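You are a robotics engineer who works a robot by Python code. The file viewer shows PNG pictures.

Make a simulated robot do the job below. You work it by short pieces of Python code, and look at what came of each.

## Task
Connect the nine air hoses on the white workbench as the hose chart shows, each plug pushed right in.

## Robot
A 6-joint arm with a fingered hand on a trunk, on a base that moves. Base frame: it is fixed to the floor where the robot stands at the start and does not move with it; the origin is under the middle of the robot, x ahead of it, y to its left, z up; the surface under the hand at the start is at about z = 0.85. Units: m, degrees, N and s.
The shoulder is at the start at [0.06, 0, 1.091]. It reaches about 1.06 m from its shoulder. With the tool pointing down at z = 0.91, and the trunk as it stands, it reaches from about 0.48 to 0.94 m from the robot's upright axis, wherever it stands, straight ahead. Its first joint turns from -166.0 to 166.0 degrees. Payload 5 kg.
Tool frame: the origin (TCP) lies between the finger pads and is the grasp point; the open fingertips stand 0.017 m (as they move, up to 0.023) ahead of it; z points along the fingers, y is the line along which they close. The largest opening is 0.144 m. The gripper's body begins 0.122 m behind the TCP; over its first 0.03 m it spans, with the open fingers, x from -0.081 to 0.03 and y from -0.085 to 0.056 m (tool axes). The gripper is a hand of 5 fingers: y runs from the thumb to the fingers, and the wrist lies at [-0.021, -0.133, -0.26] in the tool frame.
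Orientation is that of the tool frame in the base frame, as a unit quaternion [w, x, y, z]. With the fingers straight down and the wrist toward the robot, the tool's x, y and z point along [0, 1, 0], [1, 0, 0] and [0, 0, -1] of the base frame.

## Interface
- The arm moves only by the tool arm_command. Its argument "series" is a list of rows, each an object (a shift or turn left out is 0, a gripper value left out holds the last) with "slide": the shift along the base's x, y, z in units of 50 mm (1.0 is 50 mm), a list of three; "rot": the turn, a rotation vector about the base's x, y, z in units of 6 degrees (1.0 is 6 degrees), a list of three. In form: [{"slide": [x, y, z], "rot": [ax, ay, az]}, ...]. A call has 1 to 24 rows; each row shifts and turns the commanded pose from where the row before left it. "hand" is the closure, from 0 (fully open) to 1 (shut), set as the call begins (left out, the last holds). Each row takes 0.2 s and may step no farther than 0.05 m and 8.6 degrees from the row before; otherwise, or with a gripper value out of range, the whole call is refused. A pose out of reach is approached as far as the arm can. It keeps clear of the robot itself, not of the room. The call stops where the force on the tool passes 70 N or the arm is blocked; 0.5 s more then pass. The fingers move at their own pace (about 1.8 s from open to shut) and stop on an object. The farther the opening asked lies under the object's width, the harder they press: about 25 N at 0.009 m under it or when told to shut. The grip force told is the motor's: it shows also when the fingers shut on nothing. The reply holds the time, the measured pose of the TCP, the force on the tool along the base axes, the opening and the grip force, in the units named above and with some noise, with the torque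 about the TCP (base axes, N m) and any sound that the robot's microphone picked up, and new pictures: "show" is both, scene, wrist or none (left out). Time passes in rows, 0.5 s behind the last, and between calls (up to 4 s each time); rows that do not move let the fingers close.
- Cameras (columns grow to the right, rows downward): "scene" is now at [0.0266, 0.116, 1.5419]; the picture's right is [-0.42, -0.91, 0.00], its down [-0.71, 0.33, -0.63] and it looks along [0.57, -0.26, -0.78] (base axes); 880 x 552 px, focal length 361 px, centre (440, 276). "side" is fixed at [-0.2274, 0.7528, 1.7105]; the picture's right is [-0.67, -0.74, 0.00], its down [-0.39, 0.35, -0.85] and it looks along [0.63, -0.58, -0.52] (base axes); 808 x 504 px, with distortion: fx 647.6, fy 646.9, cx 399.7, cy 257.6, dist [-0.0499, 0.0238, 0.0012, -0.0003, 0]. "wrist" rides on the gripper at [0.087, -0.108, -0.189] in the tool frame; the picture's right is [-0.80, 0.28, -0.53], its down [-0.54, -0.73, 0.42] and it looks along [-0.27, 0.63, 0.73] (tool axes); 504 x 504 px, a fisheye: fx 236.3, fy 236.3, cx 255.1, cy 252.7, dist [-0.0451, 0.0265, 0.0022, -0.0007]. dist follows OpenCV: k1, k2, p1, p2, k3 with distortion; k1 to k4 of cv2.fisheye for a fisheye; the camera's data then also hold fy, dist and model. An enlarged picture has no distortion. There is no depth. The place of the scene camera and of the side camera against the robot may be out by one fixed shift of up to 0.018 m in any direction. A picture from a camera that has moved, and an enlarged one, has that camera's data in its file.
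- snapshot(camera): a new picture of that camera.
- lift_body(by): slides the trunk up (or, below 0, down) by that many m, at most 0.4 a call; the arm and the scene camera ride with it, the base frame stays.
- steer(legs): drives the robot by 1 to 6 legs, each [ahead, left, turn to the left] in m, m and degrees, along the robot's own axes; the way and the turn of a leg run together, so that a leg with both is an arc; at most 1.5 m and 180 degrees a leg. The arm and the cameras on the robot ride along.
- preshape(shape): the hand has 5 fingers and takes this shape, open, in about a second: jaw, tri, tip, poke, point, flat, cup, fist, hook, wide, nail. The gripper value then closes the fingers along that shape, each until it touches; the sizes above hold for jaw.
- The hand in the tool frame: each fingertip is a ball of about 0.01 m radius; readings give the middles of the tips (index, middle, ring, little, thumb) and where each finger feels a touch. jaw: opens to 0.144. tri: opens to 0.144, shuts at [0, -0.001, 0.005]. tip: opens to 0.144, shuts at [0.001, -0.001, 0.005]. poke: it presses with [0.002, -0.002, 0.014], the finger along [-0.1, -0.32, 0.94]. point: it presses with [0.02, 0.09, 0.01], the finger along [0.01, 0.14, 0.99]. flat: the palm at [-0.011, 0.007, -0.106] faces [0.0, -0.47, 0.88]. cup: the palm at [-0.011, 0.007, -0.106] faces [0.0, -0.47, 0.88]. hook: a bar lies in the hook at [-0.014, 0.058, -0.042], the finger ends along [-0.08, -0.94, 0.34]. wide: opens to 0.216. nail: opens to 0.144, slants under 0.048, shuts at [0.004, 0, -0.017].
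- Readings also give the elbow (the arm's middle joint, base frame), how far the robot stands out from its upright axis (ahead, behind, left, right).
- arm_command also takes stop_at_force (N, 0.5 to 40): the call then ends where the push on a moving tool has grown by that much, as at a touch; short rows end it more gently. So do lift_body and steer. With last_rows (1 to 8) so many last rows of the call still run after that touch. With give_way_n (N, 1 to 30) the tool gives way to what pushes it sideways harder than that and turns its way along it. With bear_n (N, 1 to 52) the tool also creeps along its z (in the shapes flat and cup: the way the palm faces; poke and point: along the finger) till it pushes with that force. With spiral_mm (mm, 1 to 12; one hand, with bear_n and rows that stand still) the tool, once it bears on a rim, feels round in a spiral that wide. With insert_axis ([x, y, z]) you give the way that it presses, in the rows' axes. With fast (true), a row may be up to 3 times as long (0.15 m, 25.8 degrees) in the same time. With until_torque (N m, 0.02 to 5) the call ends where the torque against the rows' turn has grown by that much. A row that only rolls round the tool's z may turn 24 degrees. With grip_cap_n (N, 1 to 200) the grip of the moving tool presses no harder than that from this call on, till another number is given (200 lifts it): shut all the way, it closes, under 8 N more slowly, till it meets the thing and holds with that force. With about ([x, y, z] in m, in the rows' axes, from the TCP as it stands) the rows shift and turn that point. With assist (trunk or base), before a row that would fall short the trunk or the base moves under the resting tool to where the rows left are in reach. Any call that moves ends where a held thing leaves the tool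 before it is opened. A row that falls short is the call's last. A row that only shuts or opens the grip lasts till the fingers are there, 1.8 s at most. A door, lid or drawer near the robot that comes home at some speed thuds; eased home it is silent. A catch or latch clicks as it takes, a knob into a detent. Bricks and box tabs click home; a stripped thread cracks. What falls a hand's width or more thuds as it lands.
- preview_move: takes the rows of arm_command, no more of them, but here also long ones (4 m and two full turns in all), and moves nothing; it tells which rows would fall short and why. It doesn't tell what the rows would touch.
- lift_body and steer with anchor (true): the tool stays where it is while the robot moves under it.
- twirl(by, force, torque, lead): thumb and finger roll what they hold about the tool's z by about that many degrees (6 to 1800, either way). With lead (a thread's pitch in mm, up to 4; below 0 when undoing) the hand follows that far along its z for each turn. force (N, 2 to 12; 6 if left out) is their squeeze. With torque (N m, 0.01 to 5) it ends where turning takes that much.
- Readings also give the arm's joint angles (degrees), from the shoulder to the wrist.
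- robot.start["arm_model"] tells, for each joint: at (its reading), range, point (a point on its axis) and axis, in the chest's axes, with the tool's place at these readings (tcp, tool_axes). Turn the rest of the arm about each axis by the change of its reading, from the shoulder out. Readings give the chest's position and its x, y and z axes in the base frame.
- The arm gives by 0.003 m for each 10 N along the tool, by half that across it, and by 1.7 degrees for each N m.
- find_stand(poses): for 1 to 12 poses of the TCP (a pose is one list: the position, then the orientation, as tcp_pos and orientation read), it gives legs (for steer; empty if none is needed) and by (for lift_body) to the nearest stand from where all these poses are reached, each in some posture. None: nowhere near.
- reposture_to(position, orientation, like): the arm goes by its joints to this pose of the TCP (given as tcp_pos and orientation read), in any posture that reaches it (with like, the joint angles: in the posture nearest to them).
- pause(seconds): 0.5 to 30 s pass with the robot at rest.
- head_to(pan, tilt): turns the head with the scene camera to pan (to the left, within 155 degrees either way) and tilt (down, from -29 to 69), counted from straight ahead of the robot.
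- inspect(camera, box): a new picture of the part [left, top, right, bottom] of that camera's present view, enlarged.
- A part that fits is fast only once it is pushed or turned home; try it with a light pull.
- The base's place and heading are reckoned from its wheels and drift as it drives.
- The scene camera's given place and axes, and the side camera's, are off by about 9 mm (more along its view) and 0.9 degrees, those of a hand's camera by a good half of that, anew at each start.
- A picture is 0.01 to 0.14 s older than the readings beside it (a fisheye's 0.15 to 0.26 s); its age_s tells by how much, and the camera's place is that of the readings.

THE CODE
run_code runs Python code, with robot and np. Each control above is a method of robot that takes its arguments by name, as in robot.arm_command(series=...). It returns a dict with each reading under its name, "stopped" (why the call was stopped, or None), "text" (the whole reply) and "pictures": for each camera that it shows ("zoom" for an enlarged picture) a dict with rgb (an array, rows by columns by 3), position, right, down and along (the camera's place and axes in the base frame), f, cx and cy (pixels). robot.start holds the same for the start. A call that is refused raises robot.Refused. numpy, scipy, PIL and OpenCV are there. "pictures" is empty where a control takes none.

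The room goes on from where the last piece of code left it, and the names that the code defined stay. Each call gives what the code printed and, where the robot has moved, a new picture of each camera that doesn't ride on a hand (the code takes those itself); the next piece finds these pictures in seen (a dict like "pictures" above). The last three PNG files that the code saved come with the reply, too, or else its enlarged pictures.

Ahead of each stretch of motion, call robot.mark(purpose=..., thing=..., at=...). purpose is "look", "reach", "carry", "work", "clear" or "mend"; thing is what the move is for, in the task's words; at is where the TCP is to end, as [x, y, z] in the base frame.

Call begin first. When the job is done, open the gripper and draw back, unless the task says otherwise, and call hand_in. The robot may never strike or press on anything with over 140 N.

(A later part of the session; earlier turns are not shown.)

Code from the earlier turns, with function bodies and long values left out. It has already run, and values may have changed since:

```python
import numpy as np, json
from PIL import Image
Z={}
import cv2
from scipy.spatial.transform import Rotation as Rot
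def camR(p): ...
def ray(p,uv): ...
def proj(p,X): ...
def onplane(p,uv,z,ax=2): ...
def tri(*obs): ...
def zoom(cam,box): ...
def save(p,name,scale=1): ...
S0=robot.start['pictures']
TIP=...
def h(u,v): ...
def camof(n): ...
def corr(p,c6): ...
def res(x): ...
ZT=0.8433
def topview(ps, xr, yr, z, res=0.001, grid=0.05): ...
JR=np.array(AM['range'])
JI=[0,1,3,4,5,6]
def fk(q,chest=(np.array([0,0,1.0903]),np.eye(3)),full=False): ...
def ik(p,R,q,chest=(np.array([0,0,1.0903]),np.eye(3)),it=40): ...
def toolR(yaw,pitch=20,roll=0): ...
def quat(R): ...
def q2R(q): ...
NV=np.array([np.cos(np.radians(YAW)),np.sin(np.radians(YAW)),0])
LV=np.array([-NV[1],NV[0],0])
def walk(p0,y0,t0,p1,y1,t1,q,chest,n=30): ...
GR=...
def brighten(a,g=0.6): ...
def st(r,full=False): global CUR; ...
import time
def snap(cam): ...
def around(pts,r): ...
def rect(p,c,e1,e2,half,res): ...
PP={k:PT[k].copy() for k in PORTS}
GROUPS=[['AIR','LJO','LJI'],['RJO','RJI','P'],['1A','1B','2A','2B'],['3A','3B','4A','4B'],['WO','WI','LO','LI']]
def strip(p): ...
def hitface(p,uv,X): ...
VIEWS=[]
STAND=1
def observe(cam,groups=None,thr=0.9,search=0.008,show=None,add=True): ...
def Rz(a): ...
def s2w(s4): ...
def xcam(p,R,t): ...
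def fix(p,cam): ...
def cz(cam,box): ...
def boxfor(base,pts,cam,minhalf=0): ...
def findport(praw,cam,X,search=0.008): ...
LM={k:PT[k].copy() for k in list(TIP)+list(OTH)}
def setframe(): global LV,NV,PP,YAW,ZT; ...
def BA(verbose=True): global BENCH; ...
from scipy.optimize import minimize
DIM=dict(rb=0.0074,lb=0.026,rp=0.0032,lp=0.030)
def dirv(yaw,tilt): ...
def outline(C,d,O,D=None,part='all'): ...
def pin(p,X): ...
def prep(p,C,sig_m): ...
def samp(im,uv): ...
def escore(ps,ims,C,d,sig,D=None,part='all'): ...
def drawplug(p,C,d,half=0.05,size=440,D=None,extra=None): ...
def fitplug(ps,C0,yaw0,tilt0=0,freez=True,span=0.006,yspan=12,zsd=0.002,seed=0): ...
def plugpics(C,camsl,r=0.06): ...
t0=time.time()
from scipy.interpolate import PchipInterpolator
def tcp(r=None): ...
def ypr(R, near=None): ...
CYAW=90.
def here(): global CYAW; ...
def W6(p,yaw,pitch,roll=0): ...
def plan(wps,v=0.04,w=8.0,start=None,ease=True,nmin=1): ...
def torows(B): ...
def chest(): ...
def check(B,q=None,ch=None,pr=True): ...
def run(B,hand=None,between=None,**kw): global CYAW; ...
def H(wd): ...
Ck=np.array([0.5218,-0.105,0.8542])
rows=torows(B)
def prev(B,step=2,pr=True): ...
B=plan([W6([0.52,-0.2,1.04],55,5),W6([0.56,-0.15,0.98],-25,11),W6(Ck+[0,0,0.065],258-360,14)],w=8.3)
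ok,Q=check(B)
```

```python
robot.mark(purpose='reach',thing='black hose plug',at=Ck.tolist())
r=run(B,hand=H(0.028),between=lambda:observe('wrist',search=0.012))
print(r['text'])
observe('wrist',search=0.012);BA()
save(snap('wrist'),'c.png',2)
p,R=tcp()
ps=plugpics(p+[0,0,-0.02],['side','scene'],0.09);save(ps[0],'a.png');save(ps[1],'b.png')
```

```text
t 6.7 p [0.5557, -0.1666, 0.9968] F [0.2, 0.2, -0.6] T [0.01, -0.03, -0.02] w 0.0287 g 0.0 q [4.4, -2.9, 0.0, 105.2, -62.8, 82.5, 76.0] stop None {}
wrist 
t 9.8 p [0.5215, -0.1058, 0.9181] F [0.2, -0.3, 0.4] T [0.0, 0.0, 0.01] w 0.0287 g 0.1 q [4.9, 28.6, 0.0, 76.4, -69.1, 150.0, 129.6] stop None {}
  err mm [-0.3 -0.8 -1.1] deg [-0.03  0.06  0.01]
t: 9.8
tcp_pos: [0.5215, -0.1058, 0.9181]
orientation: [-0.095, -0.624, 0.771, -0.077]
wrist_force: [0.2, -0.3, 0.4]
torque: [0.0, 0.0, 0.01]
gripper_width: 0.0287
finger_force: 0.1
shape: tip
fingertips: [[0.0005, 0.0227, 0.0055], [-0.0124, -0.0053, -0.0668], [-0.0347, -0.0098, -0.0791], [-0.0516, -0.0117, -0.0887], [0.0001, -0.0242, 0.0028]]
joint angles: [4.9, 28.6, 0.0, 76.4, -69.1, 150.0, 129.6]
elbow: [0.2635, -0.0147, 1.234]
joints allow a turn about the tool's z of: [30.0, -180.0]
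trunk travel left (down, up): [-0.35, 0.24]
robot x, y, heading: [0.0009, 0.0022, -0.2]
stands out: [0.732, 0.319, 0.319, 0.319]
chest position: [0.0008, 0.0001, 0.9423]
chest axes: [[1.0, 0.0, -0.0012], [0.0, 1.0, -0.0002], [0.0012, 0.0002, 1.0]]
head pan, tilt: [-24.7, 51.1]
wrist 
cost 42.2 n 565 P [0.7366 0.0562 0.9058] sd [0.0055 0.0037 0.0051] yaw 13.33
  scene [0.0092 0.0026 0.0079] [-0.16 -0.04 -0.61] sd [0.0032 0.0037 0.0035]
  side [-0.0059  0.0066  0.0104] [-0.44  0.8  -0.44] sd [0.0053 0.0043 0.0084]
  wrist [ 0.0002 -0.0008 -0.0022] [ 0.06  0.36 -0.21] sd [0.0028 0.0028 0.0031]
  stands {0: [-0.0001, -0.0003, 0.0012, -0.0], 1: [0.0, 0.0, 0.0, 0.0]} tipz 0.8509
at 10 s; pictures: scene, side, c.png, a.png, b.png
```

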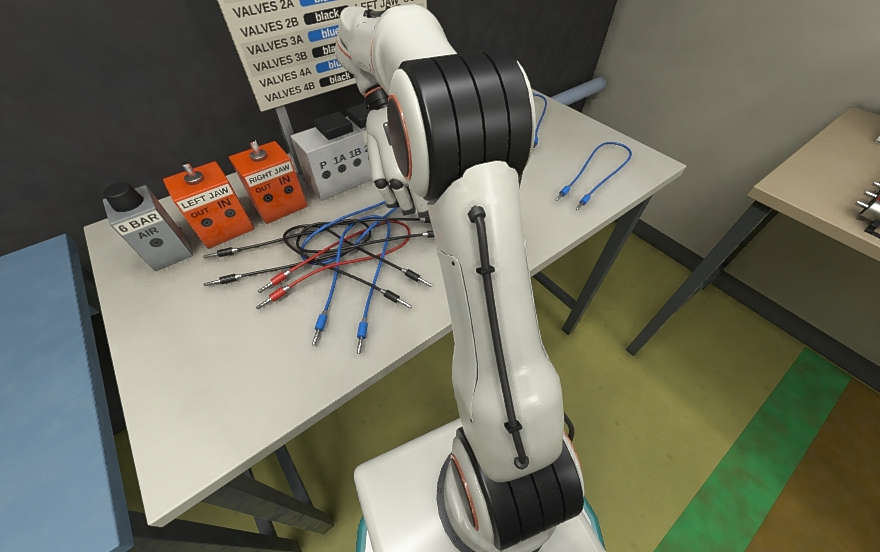

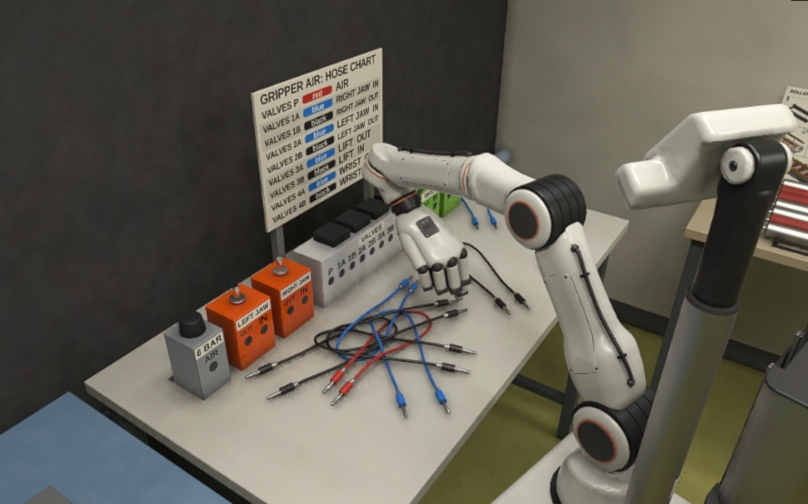

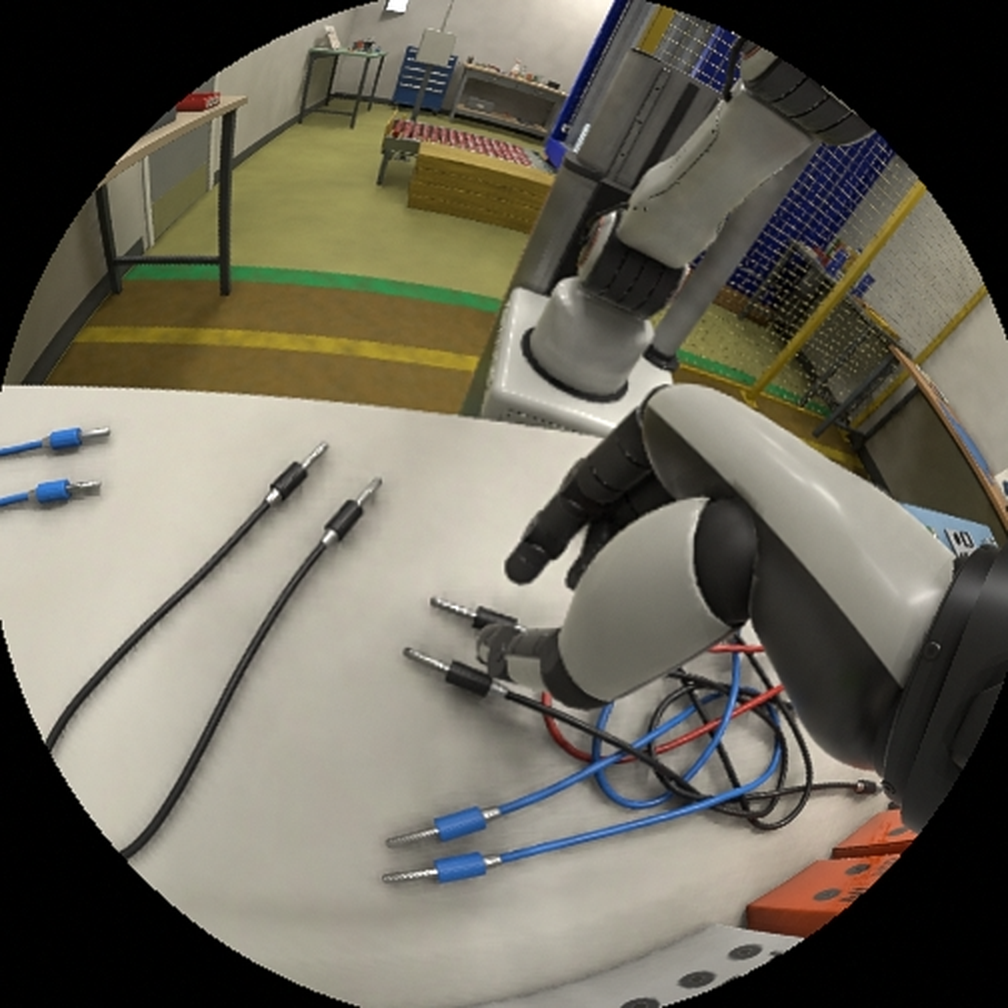

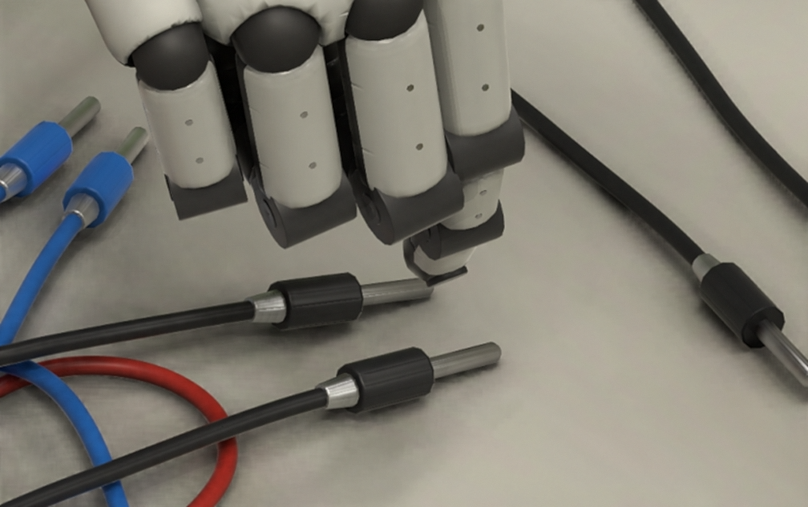

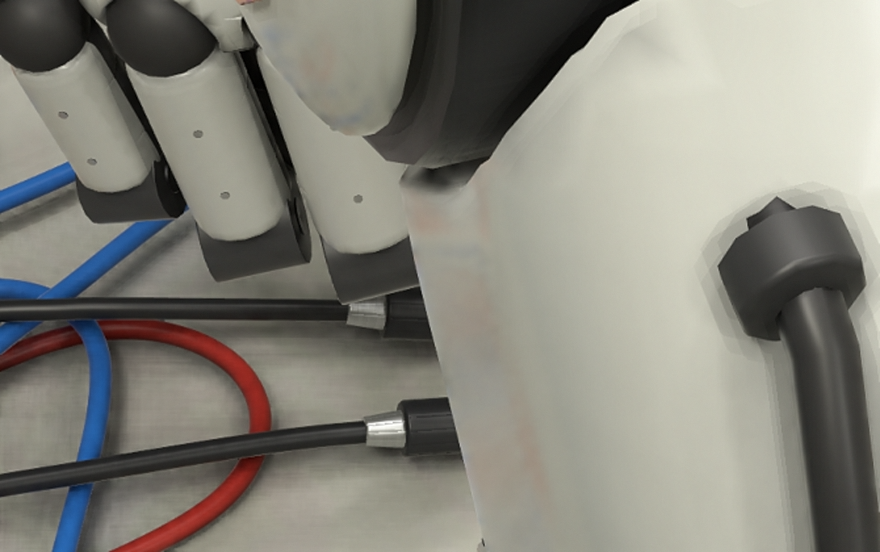

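```python
import os,glob
print(sorted(glob.glob('*'))[-30:])
def cr(a,b): return np.array([a[1]*b[2]-a[2]*b[1],a[2]*b[0]-a[0]*b[2],a[0]*b[1]-a[1]*b[0]])
DIM=dict(rb=0.0072,lb=0.026,rp=0.0032,lp=0.030)
_A9=np.linspace(-0.42,0.42,9);_A2=np.array([0.3,0.42]);_L12=np.linspace(0,1,12)
_PF=np.radians([-70,-55,-40,40,55,70]);_PB=np.radians([-70,-55,-40,-20,0,20,40,55,70])
def outline(C,d,O,D=None,part='all'):
    D=D or DIM;rb,lb,rp,lp=D['rb'],D['lb'],D['rp'],D['lp']
    v=C-O;v=v/np.sqrt(v@v);s=cr(d,v);s/=np.sqrt(s@s);m=cr(s,d)
    if m@v<0:m=-m
    dv=d@v;mv=m@v
    # coordinates in (d,s,m)
    a=(_A9 if part=='all' else _A2)*lb;hid=rb*abs(dv)/max(0.2,mv) if dv>0 else 0
    b=lb/2+hid+0.002+_L12*(lp-0.002-hid-0.002)
    P=[];N=[];Wt=[]
    for sg in(-1,1):
        P.append(np.c_[np.r_[a,b],sg*np.r_[np.full(len(a),rb),np.full(12,rp)],np.zeros(len(a)+12)]);N.append(np.tile([0,sg,0],(len(a)+12,1)));Wt.append(np.ones(len(a)+12))
    for end,ax,r in ([(1,lb/2,rb-0.0002),(-1,-lb/2,rb-0.0002)] if part=='all' else [(1,lb/2,rb-0.0002)])+[(1,lb/2+lp,rp*0.6)]:
        facing=end*dv<0;tip=r<0.004
        ph=np.radians([-50,-25,0,25,50]) if tip else (_PF if facing else _PB);sm=1 if facing else -1
        sn,cs=np.sin(ph),np.cos(ph)*sm
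        P.append(np.c_[np.full(len(ph),ax),r*sn,r*cs])
        ts,tm=-cs,sn   # tangent in (s,m)
        n=np.c_[ts*mv,tm*dv,-ts*dv];N.append(n/np.linalg.norm(n,axis=1)[:,None]);Wt.append(np.full(len(ph),1.5))
    M=np.array([d,s,m]);return C+np.vstack(P)@M,np.vstack(N)@M,np.concatenate(Wt)
def pin(p,X):
    Xc=(X-p['position'])@np.array([p['right'],p['down'],p['along']]).T;return Xc[:,:2]/Xc[:,2:]*p['f']+[p['cx'],p['cy']]
GR.update({'k4a':(.482,-.216,162),'k4b':(.463,-.264,161),'b4a':(.533,-.446,118),'b4b':(.486,-.469,116),'b3a':(.776,-.464,143),'b3b':(.744,-.504,145)})
PL={}
def plugobs(cam,keys,zs=None,show=None):
    base=snap(cam) if zs is None else None;obs=[];ims=[]
    for k in keys:
        if k in PL: C0,a,tl=PL[k]
        else: x,y,a=GR[k];C0=np.array([x-0.003,y-0.003,ZT+0.0084]);tl=-5
        z=zs if zs is not None else zoom(cam,boxfor(base,around(C0+0.012*dirv(a,0),0.045),cam,25));p=fix(z,cam)
        C,yw,t2,s=fitplug([p],C0,a,tl,freez=False)
        ims.append(cv2.putText(drawplug(p,C,dirv(yw,t2),0.04,300),'%s %.2f'%(k,s),(2,14),0,0.5,(255,0,255),1))
        obs.append(('C'+k,strip(z),pin(p,C[None])[0]));print(cam,k,C,round(yw,1),round(t2,1),round(s,2))
        if k not in PL: PL[k]=(C,yw,t2)
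    if show:
        while len(ims)%4: ims.append(np.zeros((300,300,3),np.uint8))
        save(np.vstack([np.hstack(ims[i:i+4]) for i in range(0,len(ims),4)]),show)
    return dict(cam=cam,obs=obs,stand=STAND,t=CUR['t'])
t0=time.time()
vd=plugobs('side',['k3a','k3b','b2a','b2b','k4a','k4b','k2a','k2b','b1a','b1b','ra','k1b'],show='a.png');print(time.time()-t0)
vs=plugobs('scene',['k2a','k2b','b1a','b1b','ra','k1b','b4a','b4b'],show='b.png')
vw=plugobs('wrist',['k3b','b2a','b2b','k4a','k4b','b4a','b4b','k3a'],show='c.png')
```

```text
['a.png', 'b.png', 'c.png', 'd_chart.png', 'd_hand.png', 'd_pl.png', 'd_pm.png', 'd_pr.png', 'd_rob.png', 'now.json', 'pics', 'printed.txt', 's_pl.png', 's_pm.png', 's_pr.png', 'ta.png', 'tb.png', 'tc.png', 'top.png', 'top2.png', 'top3.png', 'w_heap.png', 'w_pl.png', 'w_pm.png']
side k3a [ 0.5232 -0.1062  0.8542] 260.0 -8.0 0.66
side k3b [ 0.5649 -0.1199  0.8542] 259.2 -14.6 0.6
side b2a [ 0.6514 -0.1116  0.8542] 296.7 -7.2 0.43
side b2b [ 0.6772 -0.108   0.8542] 289.0 -4.6 0.45
side k4a [ 0.4768 -0.2147  0.8542] 159.7 0.9 0.6
side k4b [ 0.4598 -0.2625  0.8542] 159.3 0.7 0.58
side k2a [0.4057 0.0299 0.8542] 215.0 -4.0 0.43
side k2b [ 0.4357 -0.023   0.8542] 213.4 -6.8 0.44
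side b1a [0.4041 0.1562 0.8542] 149.1 -1.6 0.45
side b1b [0.3612 0.0958 0.8542] 153.3 -1.8 0.51
side ra [0.5312 0.2037 0.8542] 107.4 -4.9 0.64
side k1b [0.568  0.2927 0.8542] 88.4 -1.1 0.57
29.777684211730957
scene k2a [0.4072 0.0271 0.8542] 219.3 -5.3 0.43
scene k2b [ 0.4365 -0.0248  0.8542] 214.4 -9.5 0.54
scene b1a [0.4028 0.1555 0.8542] 156.0 1.1 0.46
scene b1b [0.36   0.0958 0.8542] 157.6 1.5 0.45
scene ra [0.53   0.207  0.8542] 109.9 -4.0 0.65
scene k1b [0.5681 0.2922 0.8542] 84.4 -2.1 0.69
scene b4a [ 0.5277 -0.4418  0.8542] 116.2 -2.2 0.57
scene b4b [ 0.483  -0.4646  0.8542] 116.4 -2.2 0.56
wrist k3b [ 0.5597 -0.118   0.8542] 223.2 -36.3 0.19
wrist b2a [ 0.6533 -0.1014  0.8542] 302.1 -9.8 0.23
wrist b2b [ 0.6679 -0.0961  0.8542] 278.5 -6.1 0.22
wrist k4a [ 0.4833 -0.2172  0.8542] 156.6 -2.3 0.31
wrist k4b [ 0.4651 -0.2644  0.8542] 156.4 -3.5 0.33
wrist b4a [ 0.5271 -0.446   0.8542] 104.4 8.8 0.26
wrist b4b [ 0.4853 -0.4723  0.8542] 105.4 7.0 0.27
wrist k3a [ 0.5303 -0.1087  0.8542] 264.1 -9.6 0.17
at 10 s; pictures: a.png, b.png, c.png
```

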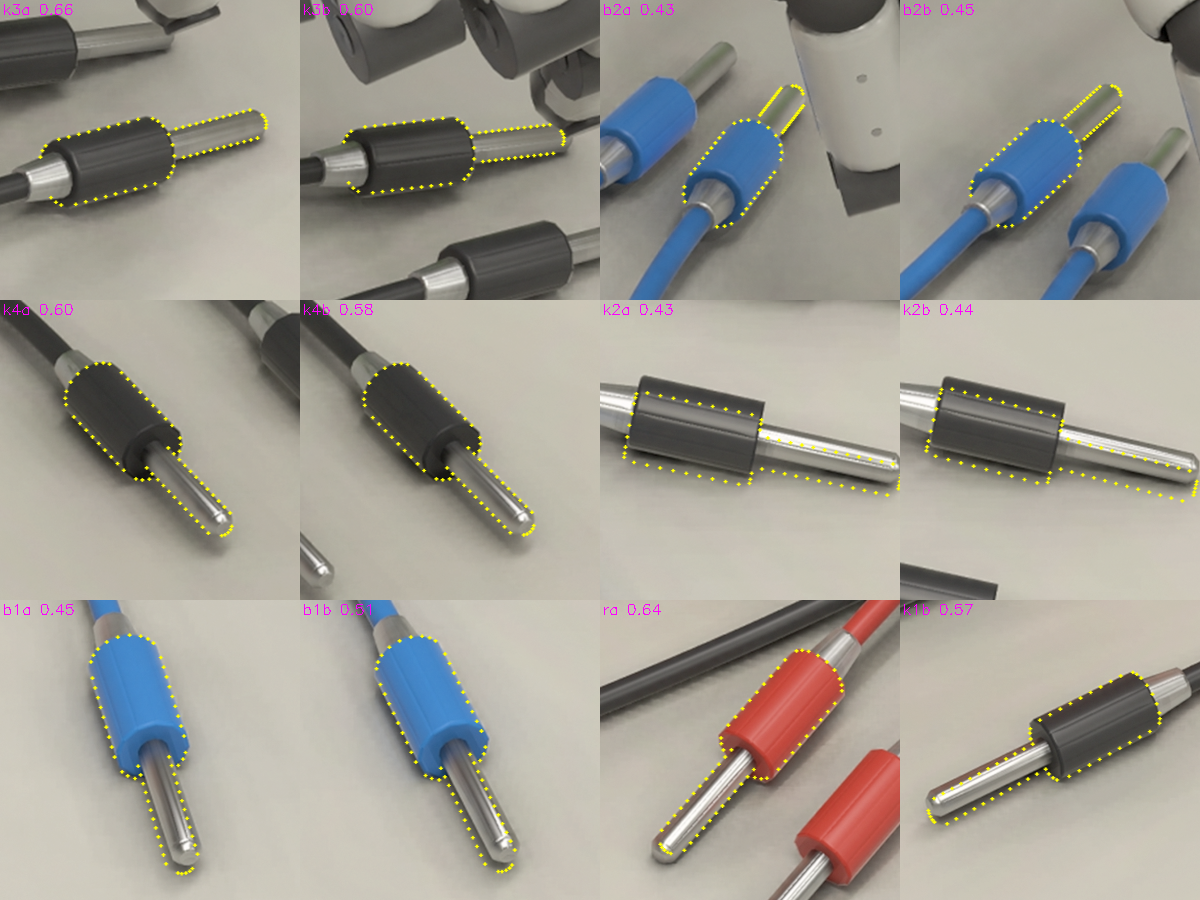

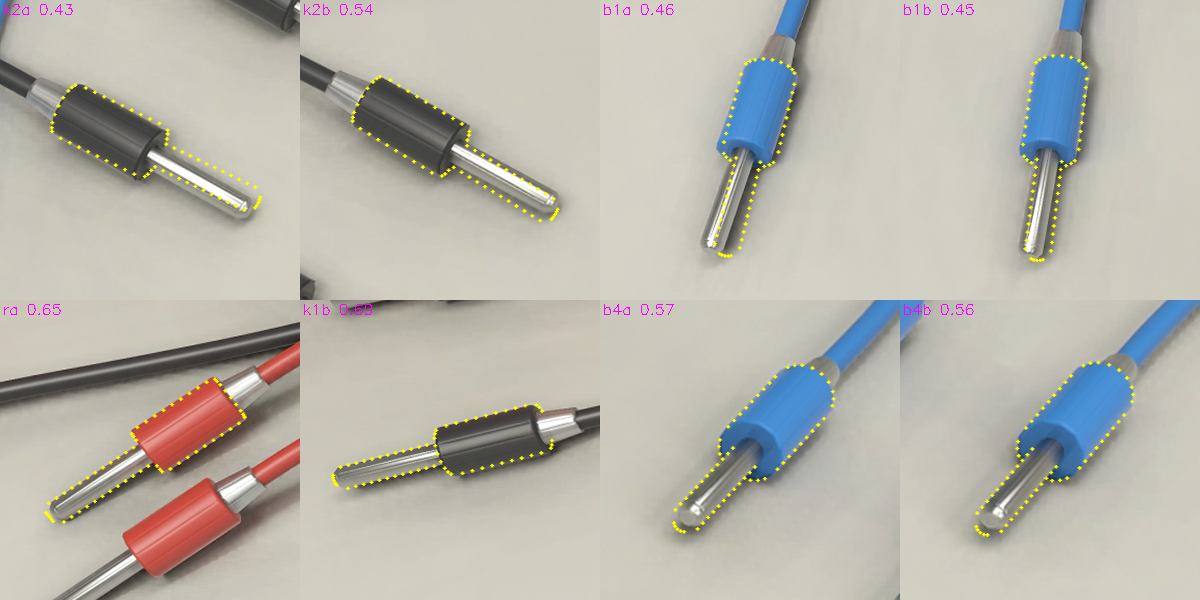

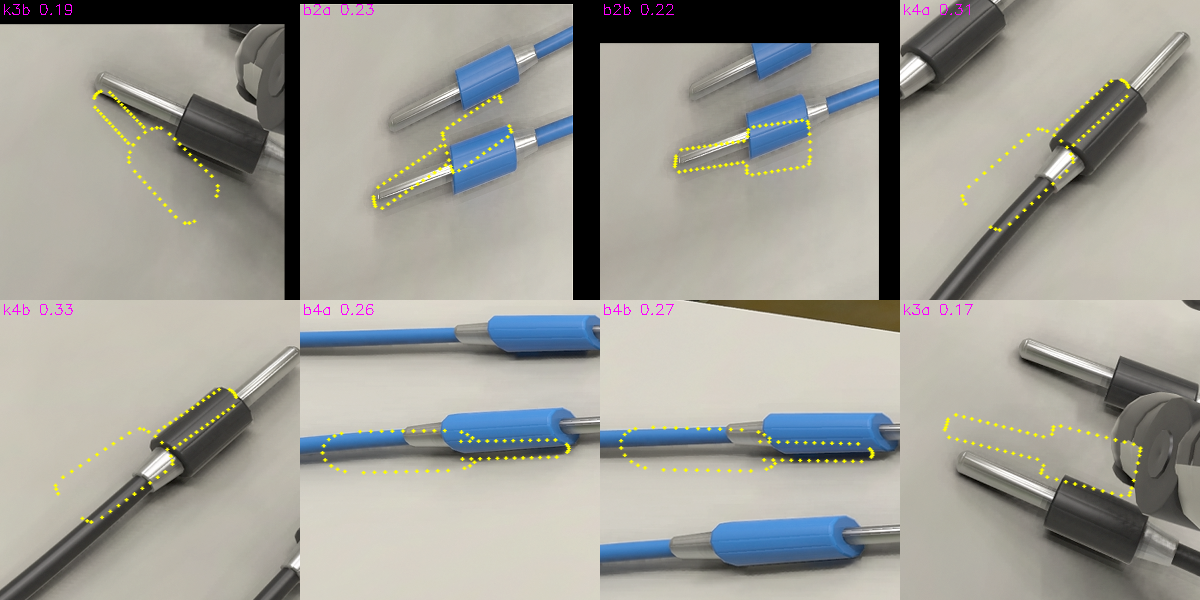

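```python
fs=sorted(glob.glob('pics/*'));print(len(fs),[os.path.basename(f) for f in fs if 80<int(''.join(c for c in os.path.basename(f)[:3] if c.isdigit()) or 0)<100])
w=snap('wrist');p,R=tcp();print(R.T@(w['position']-p),R.T@w['right'],R.T@w['down'],R.T@w['along'])
w0=S0['wrist'];p_,R_=tcp(robot.start);print(R_.T@(w0['position']-p_),R_.T@w0['right'],R_.T@w0['down'],R_.T@w0['along'])
Z['w2_a']=zoom('wrist',[180,270,290,350]);Z['w2_b']=zoom('wrist',[175,380,275,460]);Z['w2_c']=zoom('wrist',[115,205,205,290])
for k in ['w2_a','w2_b','w2_c']: save(Z[k],k+'.png',2)
```

```text
268 ['081_side.json', '081_side.png', '082_zoom.json', '082_zoom.png', '083_wrist.json', '083_wrist.png', '084_zoom.json', '084_zoom.png', '086_scene.json', '086_scene.png', '086_side.json', '086_side.png', '094_scene.json', '094_scene.png', '094_side.json', '094_side.png', '096_wrist.json', '096_wrist.png', '097_zoom.json', '097_zoom.png', '098_zoom.json', '098_zoom.png', '099_zoom.json', '099_zoom.png']
[ 0.0872 -0.1083 -0.1874] [-0.7972  0.2805 -0.5344] [-0.5401 -0.7269  0.424 ] [-0.2696  0.6267  0.7311]
[ 0.0878 -0.1071 -0.1882] [-0.796   0.2849 -0.5339] [-0.5427 -0.7265  0.4214] [-0.2678  0.6253  0.733 ]
at 10 s; pictures: w2_a.png, w2_b.png, w2_c.png
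```

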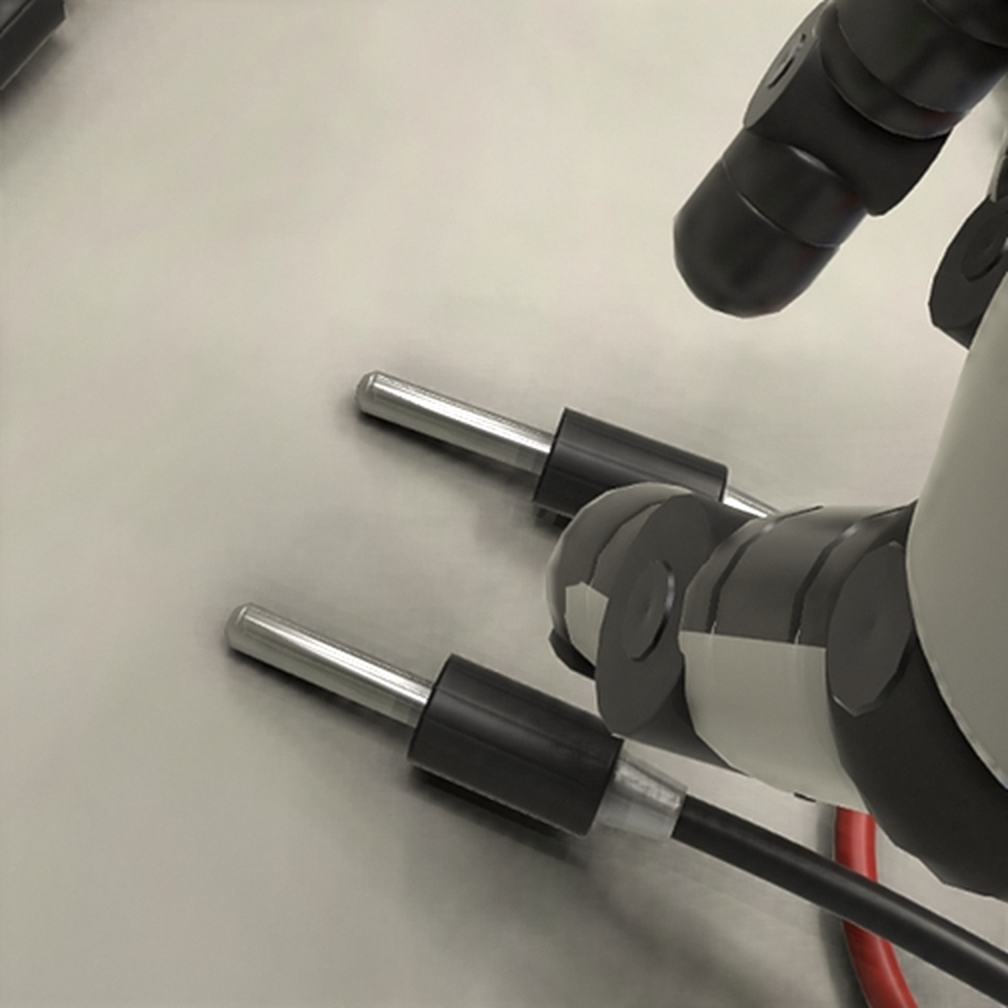

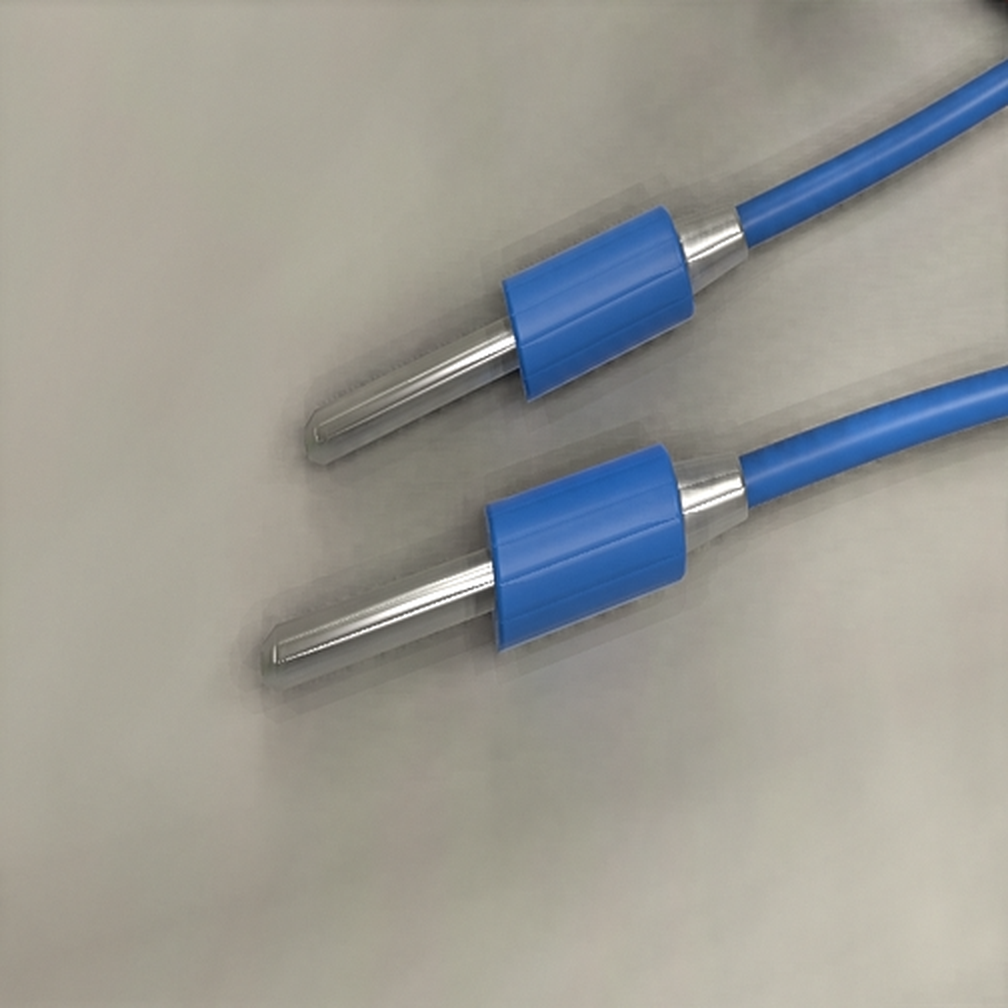

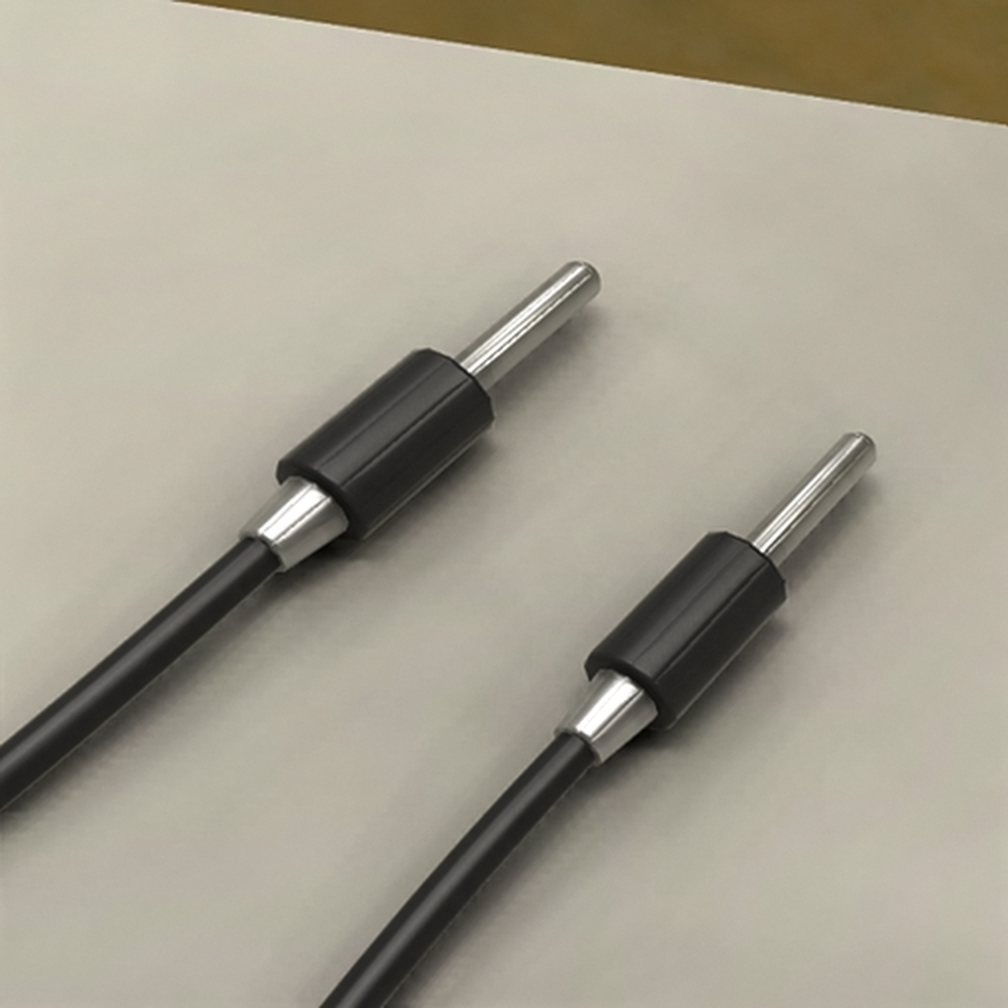

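```python
def loadpic(n):
    f=glob.glob('pics/%03d_*.png'%n)[0];p=json.load(open(f[:-4]+'.json'));p={k:(np.array(v) if isinstance(v,list) else v) for k,v in p.items()};p['rgb']=np.array(Image.open(f).convert('RGB'));return p
for n in range(96,106):
    try: p=loadpic(n);print(n,{k:v for k,v in p.items() if k in('position','f')})
    except Exception as e: print(n,e)
def prep(p,C,sig_m,col='k'):
    mpp=((C-p['position'])@p['along'])/p['f'];a=p['rgb'].astype(np.float32)
    if col=='k': m=np.clip((105-a.max(2))/35,0,1)*np.clip((30-(a.max(2)-a.min(2)))/10,0,1)
    elif col=='b': m=np.clip((a[...,2]-a[...,0]-10)/50,0,1)
    else: m=np.clip((a[...,0]-a[...,1]-20)/50,0,1)*np.clip((30-(a[...,1]-a[...,2]))/15,0,1)
    a=np.dstack([np.sqrt(a/255)*255,m]).astype(np.float32)
    return cv2.GaussianBlur(a,(0,0),max(0.6,sig_m/mpp))
def escore(ps,ims,C,d,sig,D=None,part='all'):
    S=0;D=D or DIM
    for p,im in zip(ps,ims):
        P,N,Wt=outline(C,d,p['position'],D,part);isb=(P-C)@d<D['lb']/2+1e-4
        N=N*np.sign(np.einsum('ij,ij->i',N,P-C-np.where(isb,0,D['lb']/2+D['lp']/2)[:,None]*d))[:,None]
        df=samp(im,pin(p,P-N*sig))-samp(im,pin(p,P+N*sig));g=np.sqrt((df[:,:3]**2).sum(1))
        s=np.where(isb,0.7*df[:,3]+0.5*np.tanh(g/60),0.6*np.tanh(g/30))
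        S+=(Wt*s).sum()/Wt.sum()
    return S/len(ps)
def fitplug(ps,C0,yaw0,tilt0=0,freez=True,span=0.006,yspan=12,zsd=0.002,seed=0,col='k',nr=500,tsd=6):
    rng=np.random.default_rng(seed);C0=np.array(C0,float);x=np.zeros(5)
    def pose(x): return C0+np.array([x[0],x[1],x[2] if freez else 0])*0.001,dirv(yaw0+x[3]*2,tilt0+x[4]*2)
    first=True
    for sig in(0.0016,0.0007,0.0003):
        ims=[prep(p,C0,sig*0.8,col) for p in ps]
        f=lambda x:-escore(ps,ims,*pose(x),sig)+0.002*(x[2]*0.001/zsd)**2+0.005*(x[4]*2/tsd)**2
        if first:
            c=rng.uniform(-1,1,(nr,5))*[span*1000,span*1000,0,yspan/2,0];c[0]=0;v=np.array([f(k) for k in c]);st_=c[np.argsort(v)[:3]];first=False
        else: st_=[x]
        rs=[minimize(f,k,method='Nelder-Mead',options=dict(initial_simplex=np.vstack([k,k+np.eye(5)*sig*1000]),xatol=0.04,fatol=2e-4,maxfev=300)) for k in st_]
        r=min(rs,key=lambda r:r.fun);x=r.x
    C,d=pose(x);return C,yaw0+x[3]*2,tilt0+x[4]*2,-r.fun
DIM=dict(rb=0.0070,lb=0.026,rp=0.0031,lp=0.0295)
def plugobs(cam,keys,show=None,span=0.006,r=0.045,nr=500):
    base=snap(cam);obs=[];ims=[]
    for k in keys:
        x,y,a=GR[k];C0=np.array([x-0.003,y-0.003,ZT+0.0084]);tl=-4
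        z=zoom(cam,boxfor(base,around(C0+0.012*dirv(a,0),r),cam,25));p=fix(z,cam)
        C,yw,t2,s=fitplug([p],C0,a,tl,freez=False,col=k[0],span=span,nr=nr,yspan=6)
        ims.append(cv2.putText(drawplug(p,C,dirv(yw,t2),0.04,300),'%s %.2f'%(k,s),(2,14),0,0.5,(255,0,255),1))
        obs.append(('C'+k,strip(z),pin(p,C[None])[0]));print(cam,k,C,round(yw,1),round(t2,1),round(s,2))
        PL[k]=(C,yw,t2)
    if show:
        while len(ims)%4: ims.append(np.zeros((300,300,3),np.uint8))
        save(np.vstack([np.hstack(ims[i:i+4]) for i in range(0,len(ims),4)]),show)
    return dict(cam=cam,obs=obs,stand=STAND,t=CUR['t'])
vw=plugobs('wrist',['k3b','b2a','b2b','k4a','k4b','b4a','b4b'],show='c.png',span=0.028,r=0.07,nr=3000)
vd=plugobs('side',['k3a','k3b','b2a','b2b','k4a','k4b','k2a','k2b','b1a','b1b','ra','k1b'],show='a.png')
vs=plugobs('scene',['k2a','k2b','b1a','b1b','ra','k1b','b4a','b4b'],show='b.png')
```

```text
96 {'position': array([ 0.6094, -0.0574,  1.1953]), 'f': 236.3}
97 {'position': array([ 0.6094, -0.0574,  1.1953]), 'f': 249.3}
98 {'position': array([ 0.6094, -0.0574,  1.1953]), 'f': 1027.9}
99 {'position': array([ 0.6094, -0.0574,  1.1953]), 'f': 1298.5}
100 list index out of range
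101 {'position': array([ 0.6192, -0.1666,  1.1211]), 'f': 236.3}
102 {'position': array([ 0.6192, -0.1666,  1.1211]), 'f': 236.3}
103 {'position': array([-0.2274,  0.7528,  1.7105]), 'f': 647.6}
104 {'position': array([-0.2274,  0.7528,  1.7105]), 'f': 4748.6}
105 {'position': array([0.0282, 0.1162, 1.3939]), 'f': 361.2}
wrist k3b [ 0.5479 -0.1054  0.8542] 257.4 -3.2 0.36
wrist b2a [ 0.6609 -0.098   0.8542] 286.4 -3.5 0.38
wrist b2b [ 0.661  -0.098   0.8542] 287.4 -1.0 0.33
wrist k4a [ 0.4607 -0.2024  0.8542] 160.9 -5.3 0.53
wrist k4b [ 0.4436 -0.2491  0.8542] 159.5 0.2 0.58
wrist b4a [ 0.5106 -0.4282  0.8542] 113.5 3.6 0.58
wrist b4b [ 0.466  -0.4506  0.8542] 110.6 0.2 0.33
side k3a [ 0.5234 -0.1066  0.8542] 259.1 -7.7 0.59
side k3b [ 0.565  -0.1198  0.8542] 254.0 -10.8 0.54
side b2a [ 0.6515 -0.1118  0.8542] 296.3 -6.7 0.48
side b2b [ 0.6774 -0.1084  0.8542] 288.6 -4.4 0.5
side k4a [ 0.4763 -0.2141  0.8542] 160.8 -7.6 0.37
side k4b [ 0.4594 -0.2616  0.8542] 161.1 -7.4 0.39
side k2a [0.4084 0.026  0.8542] 214.5 -4.5 0.59
side k2b [ 0.4379 -0.0266  0.8542] 212.3 -5.7 0.53
side b1a [0.4043 0.1558 0.8542] 151.1 -3.5 0.64
side b1b [0.3614 0.0955 0.8542] 154.5 -3.7 0.57
side ra [0.5314 0.2035 0.8542] 106.0 -7.4 0.59
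side k1b [0.5681 0.2927 0.8542] 86.4 -3.3 0.54
scene k2a [0.4069 0.0274 0.8542] 212.8 -0.2 0.66
scene k2b [ 0.4365 -0.0247  0.8542] 213.1 -7.2 0.55
scene b1a [0.4032 0.1559 0.8542] 150.4 -1.3 0.62
scene b1b [0.3602 0.0959 0.8542] 154.2 -3.3 0.6
scene ra [0.5306 0.2071 0.8542] 110.3 -4.3 0.61
scene k1b [0.568  0.2923 0.8542] 85.5 -0.8 0.6
scene b4a [ 0.5279 -0.442   0.8542] 115.9 -3.6 0.62
scene b4b [ 0.4831 -0.4649  0.8542] 116.1 -3.5 0.64
at 10 s; pictures: c.png, a.png, b.png
```

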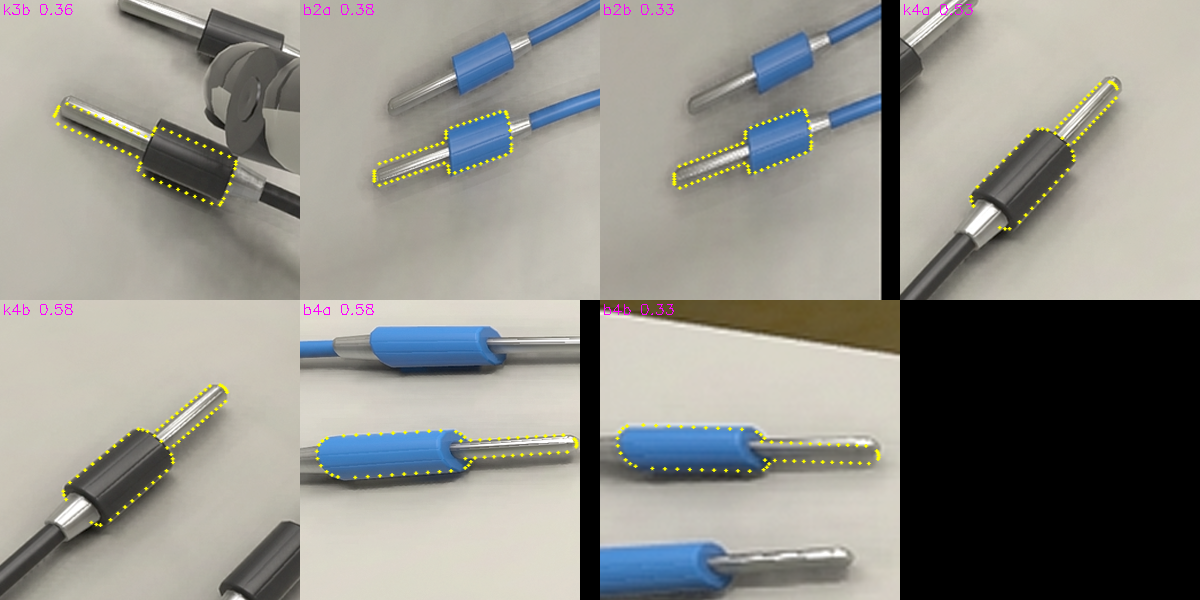

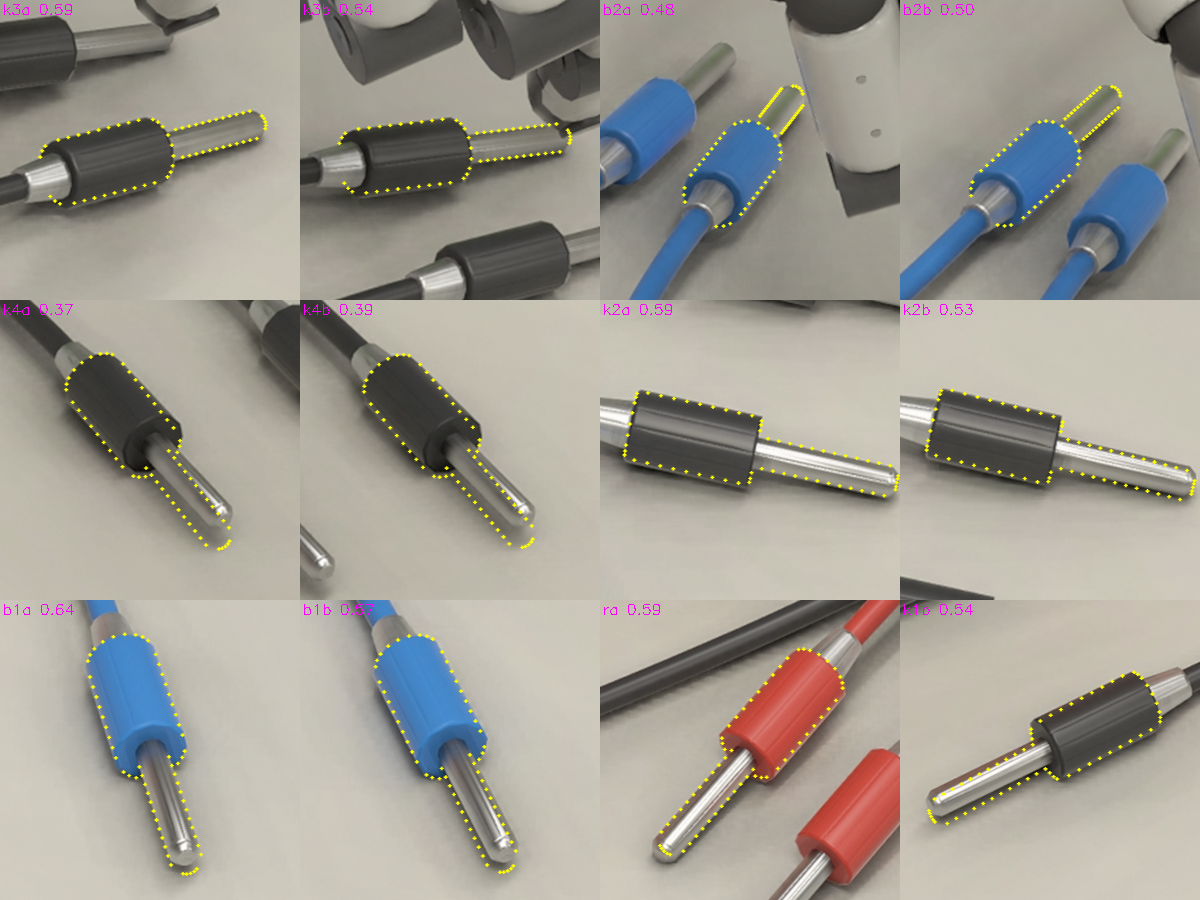

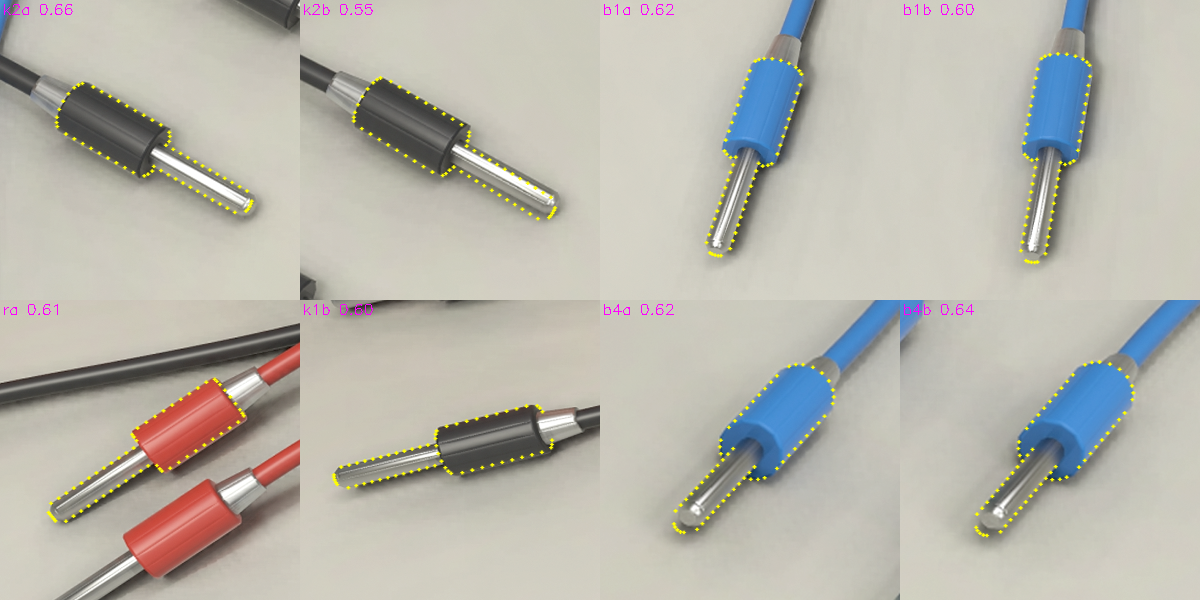

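```python
vw['obs']=[o for o in vw['obs'] if o[0]!='Cb2a']
vw['obs']+=[('k3a',strip(Z['w2_a']),np.array(h(360,390))),('k3b',strip(Z['w2_a']),np.array(h(229,625))),('b2a',strip(Z['w2_b']),np.array(h(309,438))),('b2b',strip(Z['w2_b']),np.array(h(266,658)))]
cnt={}
for v in(vw,vd,vs):
    for o in v['obs']: cnt[o[0]]=cnt.get(o[0],0)+1
for v in(vw,vd,vs):
    v['obs']=[o for o in v['obs'] if cnt[o[0]]>1 or o[0] in TIP];VIEWS.append(v)
    for o in v['obs']:
        if o[0] not in LM: LM[o[0]]=PL[o[0][1:]][0].copy()
obs=[];ims=[]
for n,g in[(98,GROUPS[3]),(99,GROUPS[4]),(97,GROUPS[2])]:
    z=loadpic(n)
    for k in g:
        uv,s,im=findport(z,'wrist',PP[k]+LV*0.0,0.03);ims.append(cv2.putText(cv2.resize(im,(200,200)),'%s %.2f'%(k,s),(2,12),0,0.45,(0,255,0),1))
        if uv is not None: X=hitface(fix(z,'wrist'),uv,PP[k])-PP[k];print(k,s,X@LV,X[2])
save(np.vstack([np.hstack(ims[i:i+4]) for i in range(0,12,4)]),'a.png')
BA()
```

```text
3A 0.5065801739692688 0.0001526680886745752 -0.012668989732861125
3B 0.5669605135917664 -0.02408133656382544 -0.01275199714302977
4A 0.5669212937355042 0.01424975964427 -0.012761105602979494
4B 0.4131678640842438 -0.021521724304556664 -0.013435645341872804
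WO 0.3971356153488159 -0.02907770949155036 -0.009724224905669265
WI 0.43575143814086914 0.0075862004697327705 0.015075197008252439
LO 0.47815486788749695 0.02736678763628081 -0.013156622934340834
LI 0.4512971341609955 -0.002097138187846894 -0.010113475741445388
1A 0.41999539732933044 0.0011371026992795857 -0.013354323828219994
1B 0.7045659422874451 -0.0030205320179464185 -0.01206193542480416
2A 0.4595901370048523 0.022236204087734097 0.02180790017247236
2B 0.6846962571144104 -0.013433371919393576 -0.01227164331376529
cost 48.2 n 667 P [0.7273 0.0595 0.9065] sd [0.002  0.0017 0.0046] yaw 13.33
  scene [0.0082 0.0079 0.0039] [-0.22 -0.   -0.63] sd [0.0022 0.0033 0.004 ]
  side [-0.0035  0.0105  0.0083] [-0.46  0.84 -0.47] sd [0.0048 0.004  0.0071]
  wrist [-0.0041 -0.0001 -0.008 ] [-0.16  0.25 -0.32] sd [0.0019 0.0022 0.0031]
  stands {0: [-0.0, -0.0002, 0.0003, -0.0001], 1: [0.0, 0.0, 0.0, 0.0]} tipz 0.8521
at 10 s; pictures: a.png
```

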